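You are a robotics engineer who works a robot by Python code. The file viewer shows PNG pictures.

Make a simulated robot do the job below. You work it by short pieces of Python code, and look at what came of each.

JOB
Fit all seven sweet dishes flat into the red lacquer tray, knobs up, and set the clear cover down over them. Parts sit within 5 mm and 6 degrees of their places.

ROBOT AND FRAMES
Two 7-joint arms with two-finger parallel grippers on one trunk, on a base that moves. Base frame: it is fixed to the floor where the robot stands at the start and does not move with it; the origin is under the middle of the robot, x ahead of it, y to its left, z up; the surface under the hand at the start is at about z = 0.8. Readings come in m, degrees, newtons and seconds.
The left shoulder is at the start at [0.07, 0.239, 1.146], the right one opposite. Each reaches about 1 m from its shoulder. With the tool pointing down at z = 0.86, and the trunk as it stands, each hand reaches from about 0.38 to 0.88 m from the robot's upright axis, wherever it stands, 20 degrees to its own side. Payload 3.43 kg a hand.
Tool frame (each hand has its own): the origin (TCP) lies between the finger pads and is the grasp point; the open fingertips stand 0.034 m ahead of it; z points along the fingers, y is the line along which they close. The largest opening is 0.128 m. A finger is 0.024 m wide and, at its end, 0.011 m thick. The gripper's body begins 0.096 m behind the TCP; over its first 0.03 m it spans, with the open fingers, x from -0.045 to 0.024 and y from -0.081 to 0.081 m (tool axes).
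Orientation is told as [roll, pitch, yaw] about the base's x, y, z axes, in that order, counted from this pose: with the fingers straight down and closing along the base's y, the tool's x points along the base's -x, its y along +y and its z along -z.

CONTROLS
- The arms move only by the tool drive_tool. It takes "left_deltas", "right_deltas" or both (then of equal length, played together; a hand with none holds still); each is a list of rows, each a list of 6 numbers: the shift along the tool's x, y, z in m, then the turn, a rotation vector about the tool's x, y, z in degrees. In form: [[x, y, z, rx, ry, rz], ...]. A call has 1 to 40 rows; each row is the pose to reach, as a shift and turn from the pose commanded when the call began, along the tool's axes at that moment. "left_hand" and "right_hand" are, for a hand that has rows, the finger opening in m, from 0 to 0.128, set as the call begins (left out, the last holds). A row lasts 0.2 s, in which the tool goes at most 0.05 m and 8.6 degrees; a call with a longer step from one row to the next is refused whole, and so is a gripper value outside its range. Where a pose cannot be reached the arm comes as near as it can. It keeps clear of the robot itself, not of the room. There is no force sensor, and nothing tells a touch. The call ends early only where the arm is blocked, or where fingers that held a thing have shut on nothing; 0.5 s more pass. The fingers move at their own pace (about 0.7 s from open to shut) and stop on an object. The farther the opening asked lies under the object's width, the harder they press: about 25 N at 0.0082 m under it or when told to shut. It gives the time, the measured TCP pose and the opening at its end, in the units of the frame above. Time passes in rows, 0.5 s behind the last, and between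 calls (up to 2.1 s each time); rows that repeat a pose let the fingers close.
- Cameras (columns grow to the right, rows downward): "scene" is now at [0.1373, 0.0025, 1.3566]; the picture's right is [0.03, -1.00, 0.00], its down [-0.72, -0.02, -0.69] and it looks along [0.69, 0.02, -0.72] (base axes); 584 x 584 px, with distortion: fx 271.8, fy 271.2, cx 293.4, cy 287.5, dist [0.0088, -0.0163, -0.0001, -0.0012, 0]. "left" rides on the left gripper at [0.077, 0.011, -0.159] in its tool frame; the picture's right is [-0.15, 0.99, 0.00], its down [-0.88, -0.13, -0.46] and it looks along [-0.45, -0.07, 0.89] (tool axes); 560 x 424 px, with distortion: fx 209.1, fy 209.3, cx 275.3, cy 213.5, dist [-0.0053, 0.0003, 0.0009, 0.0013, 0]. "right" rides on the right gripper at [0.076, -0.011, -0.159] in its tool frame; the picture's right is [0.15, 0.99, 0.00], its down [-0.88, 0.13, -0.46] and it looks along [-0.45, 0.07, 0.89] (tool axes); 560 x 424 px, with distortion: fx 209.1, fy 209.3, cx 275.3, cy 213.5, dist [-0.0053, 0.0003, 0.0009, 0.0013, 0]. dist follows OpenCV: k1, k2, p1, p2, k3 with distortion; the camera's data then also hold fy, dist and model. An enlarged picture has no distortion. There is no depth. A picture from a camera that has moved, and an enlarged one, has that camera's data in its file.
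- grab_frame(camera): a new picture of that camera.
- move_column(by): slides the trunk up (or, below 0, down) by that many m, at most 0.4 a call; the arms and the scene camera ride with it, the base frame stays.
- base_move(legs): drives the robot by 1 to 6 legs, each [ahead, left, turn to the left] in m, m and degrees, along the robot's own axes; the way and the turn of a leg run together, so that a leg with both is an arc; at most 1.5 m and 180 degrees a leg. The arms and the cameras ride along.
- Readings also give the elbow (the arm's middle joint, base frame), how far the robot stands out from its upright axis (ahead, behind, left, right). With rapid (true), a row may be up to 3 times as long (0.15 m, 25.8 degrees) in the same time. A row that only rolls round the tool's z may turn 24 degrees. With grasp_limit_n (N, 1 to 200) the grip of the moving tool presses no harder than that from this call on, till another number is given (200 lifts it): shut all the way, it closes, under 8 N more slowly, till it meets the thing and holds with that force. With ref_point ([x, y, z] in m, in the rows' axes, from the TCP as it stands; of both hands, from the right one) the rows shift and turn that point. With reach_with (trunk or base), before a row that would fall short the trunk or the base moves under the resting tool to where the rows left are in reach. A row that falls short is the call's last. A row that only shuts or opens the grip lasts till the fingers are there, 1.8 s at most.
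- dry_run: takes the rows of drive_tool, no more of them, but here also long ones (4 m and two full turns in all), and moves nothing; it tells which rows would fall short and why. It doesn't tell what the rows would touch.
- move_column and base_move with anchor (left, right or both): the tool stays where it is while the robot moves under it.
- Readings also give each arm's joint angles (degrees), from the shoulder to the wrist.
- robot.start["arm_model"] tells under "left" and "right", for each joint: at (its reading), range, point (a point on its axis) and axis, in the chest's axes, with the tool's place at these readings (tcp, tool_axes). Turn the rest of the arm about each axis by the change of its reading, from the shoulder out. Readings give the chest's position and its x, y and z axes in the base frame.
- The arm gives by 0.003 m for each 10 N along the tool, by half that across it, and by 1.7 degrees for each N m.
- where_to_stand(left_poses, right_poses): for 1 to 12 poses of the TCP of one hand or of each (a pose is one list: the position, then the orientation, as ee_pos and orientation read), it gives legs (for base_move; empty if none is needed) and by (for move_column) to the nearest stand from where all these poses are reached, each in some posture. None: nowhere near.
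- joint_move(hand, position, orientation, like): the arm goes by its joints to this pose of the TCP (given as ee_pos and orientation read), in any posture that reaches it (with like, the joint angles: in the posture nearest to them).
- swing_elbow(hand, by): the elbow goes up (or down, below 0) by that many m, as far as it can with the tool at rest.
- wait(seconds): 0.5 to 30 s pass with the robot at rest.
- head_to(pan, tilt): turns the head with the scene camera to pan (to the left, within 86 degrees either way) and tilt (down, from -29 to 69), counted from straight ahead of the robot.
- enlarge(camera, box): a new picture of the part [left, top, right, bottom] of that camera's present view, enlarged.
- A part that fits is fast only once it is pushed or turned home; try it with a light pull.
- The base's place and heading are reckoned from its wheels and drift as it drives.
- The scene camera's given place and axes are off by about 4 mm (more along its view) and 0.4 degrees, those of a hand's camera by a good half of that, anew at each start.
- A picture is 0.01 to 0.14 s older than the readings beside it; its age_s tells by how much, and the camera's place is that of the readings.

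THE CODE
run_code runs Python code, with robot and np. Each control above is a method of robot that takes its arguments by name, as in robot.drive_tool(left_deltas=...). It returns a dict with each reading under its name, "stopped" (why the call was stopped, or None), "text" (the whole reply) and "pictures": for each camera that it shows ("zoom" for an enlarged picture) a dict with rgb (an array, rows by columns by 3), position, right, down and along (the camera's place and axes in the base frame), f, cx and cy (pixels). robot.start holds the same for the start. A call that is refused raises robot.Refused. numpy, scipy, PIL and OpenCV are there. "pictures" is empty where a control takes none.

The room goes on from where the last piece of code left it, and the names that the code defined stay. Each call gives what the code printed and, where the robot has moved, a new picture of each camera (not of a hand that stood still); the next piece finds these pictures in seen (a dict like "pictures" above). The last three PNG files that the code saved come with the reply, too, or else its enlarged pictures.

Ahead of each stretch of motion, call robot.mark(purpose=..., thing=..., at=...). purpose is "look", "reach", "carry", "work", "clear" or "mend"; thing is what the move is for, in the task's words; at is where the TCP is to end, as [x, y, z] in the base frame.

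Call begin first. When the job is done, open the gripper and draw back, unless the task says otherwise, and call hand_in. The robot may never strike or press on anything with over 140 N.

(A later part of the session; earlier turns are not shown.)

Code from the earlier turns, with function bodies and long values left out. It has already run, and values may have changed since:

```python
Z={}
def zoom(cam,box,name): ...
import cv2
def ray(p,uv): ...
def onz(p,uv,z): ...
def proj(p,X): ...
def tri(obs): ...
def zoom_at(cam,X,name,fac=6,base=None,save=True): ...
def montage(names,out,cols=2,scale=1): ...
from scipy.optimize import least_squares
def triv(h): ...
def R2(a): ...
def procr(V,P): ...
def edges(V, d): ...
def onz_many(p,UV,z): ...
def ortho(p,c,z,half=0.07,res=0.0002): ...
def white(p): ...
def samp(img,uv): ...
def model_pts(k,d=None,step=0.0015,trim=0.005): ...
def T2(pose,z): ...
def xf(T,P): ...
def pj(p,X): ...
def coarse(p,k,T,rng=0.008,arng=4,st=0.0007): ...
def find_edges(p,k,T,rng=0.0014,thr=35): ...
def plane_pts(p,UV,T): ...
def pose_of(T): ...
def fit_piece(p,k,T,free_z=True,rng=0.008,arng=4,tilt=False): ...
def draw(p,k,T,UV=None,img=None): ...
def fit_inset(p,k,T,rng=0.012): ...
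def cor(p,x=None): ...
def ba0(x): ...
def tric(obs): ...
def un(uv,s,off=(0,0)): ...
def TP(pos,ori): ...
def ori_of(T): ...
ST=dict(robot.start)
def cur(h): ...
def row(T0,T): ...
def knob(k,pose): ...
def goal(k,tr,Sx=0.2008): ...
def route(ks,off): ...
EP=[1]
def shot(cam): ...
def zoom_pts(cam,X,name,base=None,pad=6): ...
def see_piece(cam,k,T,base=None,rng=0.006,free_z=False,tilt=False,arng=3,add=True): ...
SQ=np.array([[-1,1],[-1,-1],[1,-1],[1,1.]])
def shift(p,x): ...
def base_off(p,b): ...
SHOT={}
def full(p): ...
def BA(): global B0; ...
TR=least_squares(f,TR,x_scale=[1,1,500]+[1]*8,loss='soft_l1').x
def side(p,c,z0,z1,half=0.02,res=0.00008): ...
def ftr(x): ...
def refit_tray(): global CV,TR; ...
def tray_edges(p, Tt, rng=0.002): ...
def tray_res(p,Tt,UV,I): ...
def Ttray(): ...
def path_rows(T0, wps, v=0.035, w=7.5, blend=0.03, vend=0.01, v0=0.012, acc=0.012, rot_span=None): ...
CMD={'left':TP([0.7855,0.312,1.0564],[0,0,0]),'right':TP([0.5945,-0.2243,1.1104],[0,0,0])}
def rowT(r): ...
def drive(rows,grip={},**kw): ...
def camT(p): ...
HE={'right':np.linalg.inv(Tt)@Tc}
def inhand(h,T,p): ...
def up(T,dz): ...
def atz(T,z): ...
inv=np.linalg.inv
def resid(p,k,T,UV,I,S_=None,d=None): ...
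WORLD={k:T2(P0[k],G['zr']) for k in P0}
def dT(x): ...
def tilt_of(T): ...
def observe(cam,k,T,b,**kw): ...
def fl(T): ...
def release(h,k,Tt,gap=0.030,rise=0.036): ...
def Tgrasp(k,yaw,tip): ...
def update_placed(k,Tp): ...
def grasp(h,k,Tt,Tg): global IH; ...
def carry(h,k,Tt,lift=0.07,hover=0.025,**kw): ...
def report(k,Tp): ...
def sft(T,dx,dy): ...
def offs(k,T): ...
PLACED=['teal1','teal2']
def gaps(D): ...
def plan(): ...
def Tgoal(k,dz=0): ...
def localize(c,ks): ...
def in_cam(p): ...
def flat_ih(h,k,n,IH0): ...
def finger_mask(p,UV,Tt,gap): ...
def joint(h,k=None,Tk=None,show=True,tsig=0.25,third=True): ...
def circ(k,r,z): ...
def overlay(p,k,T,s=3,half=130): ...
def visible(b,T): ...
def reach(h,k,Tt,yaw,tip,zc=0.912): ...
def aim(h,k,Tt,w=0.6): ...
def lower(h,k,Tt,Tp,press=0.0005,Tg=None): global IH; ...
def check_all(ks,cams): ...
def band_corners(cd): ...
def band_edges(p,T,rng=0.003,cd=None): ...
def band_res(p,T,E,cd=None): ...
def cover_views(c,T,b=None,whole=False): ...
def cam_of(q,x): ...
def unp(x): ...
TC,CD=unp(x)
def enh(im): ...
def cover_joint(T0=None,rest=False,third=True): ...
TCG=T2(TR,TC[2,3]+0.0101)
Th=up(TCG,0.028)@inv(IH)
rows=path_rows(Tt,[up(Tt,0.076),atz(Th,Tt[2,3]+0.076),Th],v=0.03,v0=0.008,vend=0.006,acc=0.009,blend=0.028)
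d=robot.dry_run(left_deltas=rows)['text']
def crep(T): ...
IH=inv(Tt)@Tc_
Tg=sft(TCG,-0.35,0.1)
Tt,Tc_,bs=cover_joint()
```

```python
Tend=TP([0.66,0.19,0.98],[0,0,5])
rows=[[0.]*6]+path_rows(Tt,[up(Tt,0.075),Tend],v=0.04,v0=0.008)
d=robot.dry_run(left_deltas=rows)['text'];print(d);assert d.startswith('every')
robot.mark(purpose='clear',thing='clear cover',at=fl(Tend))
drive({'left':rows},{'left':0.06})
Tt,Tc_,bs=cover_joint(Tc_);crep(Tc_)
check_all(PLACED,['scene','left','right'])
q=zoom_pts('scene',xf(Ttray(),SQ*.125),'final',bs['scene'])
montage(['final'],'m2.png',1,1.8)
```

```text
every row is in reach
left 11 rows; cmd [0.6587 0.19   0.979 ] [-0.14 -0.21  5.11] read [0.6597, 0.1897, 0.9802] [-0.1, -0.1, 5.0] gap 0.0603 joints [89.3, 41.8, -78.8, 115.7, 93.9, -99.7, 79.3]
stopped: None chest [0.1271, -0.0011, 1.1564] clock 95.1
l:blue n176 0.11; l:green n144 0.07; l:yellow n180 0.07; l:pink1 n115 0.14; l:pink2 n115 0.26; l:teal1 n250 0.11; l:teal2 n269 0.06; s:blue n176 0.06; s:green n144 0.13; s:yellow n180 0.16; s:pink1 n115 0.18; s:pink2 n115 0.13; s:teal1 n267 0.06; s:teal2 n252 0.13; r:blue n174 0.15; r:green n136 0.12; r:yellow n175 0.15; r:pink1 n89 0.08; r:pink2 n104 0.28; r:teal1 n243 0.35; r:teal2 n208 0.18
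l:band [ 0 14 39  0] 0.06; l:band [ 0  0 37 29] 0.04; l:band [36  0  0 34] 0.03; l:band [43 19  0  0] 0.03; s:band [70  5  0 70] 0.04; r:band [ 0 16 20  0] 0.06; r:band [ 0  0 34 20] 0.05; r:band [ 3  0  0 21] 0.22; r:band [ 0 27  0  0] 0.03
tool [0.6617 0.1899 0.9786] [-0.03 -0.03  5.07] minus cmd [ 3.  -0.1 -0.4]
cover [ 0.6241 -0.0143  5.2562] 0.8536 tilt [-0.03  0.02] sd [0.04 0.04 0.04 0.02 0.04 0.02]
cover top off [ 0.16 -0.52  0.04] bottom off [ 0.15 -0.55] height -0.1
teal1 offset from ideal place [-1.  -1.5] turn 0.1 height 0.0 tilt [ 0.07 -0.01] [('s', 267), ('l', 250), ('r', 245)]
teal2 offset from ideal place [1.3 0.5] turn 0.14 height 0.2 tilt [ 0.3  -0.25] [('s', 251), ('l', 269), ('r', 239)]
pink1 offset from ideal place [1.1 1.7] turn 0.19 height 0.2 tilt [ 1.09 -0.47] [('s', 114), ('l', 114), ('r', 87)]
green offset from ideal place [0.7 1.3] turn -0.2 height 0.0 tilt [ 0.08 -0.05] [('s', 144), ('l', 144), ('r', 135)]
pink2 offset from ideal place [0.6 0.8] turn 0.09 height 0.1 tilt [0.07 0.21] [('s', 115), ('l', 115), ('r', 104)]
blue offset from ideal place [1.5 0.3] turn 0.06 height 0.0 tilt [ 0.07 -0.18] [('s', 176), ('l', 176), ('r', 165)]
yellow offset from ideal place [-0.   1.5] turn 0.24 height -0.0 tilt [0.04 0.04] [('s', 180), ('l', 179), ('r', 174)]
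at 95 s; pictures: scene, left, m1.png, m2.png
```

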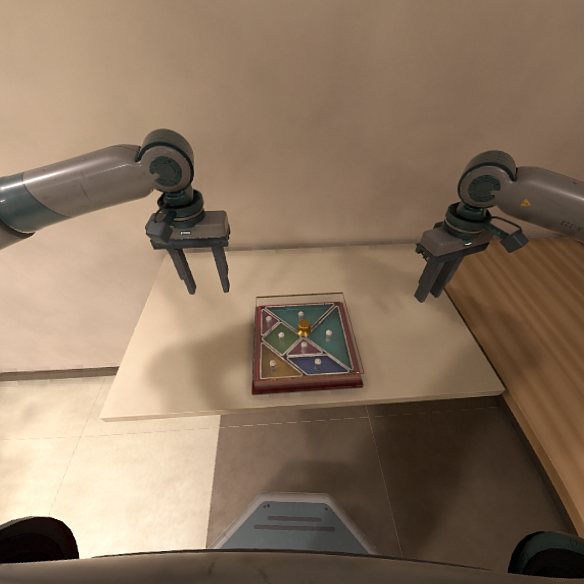

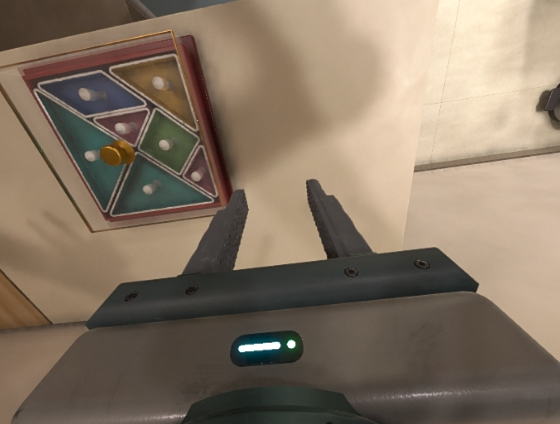

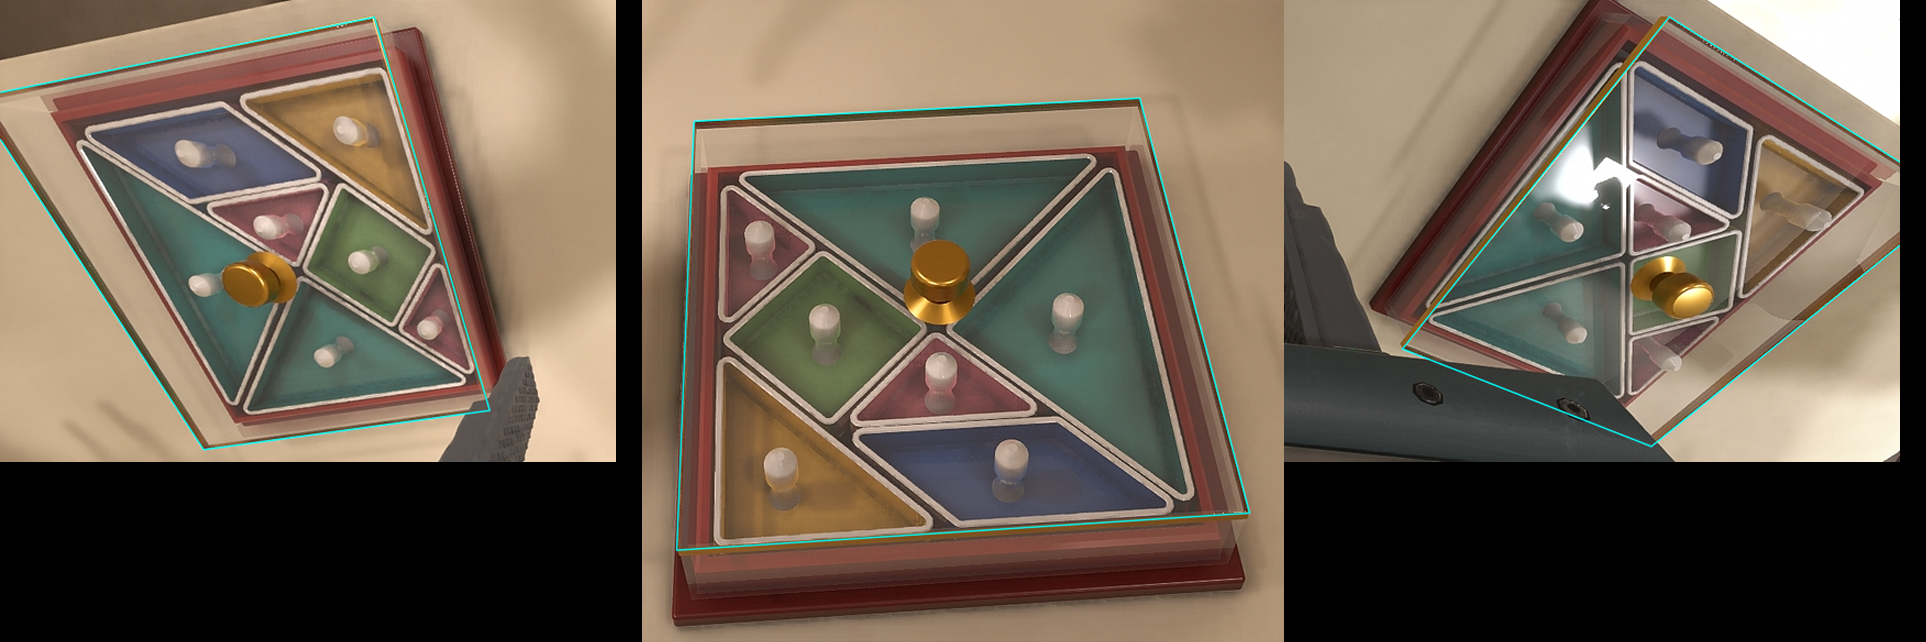

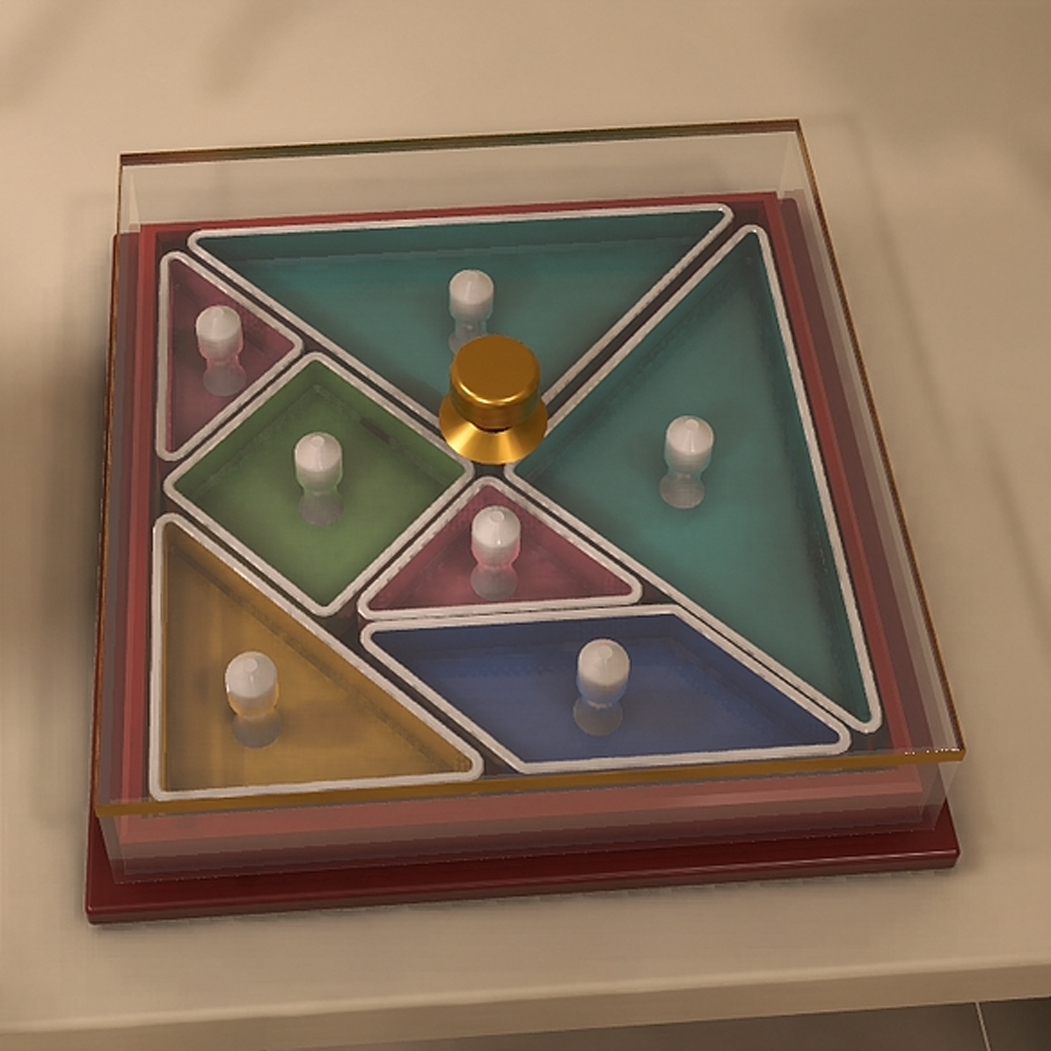

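Request:
hand_in()

```text
Handed in.
```

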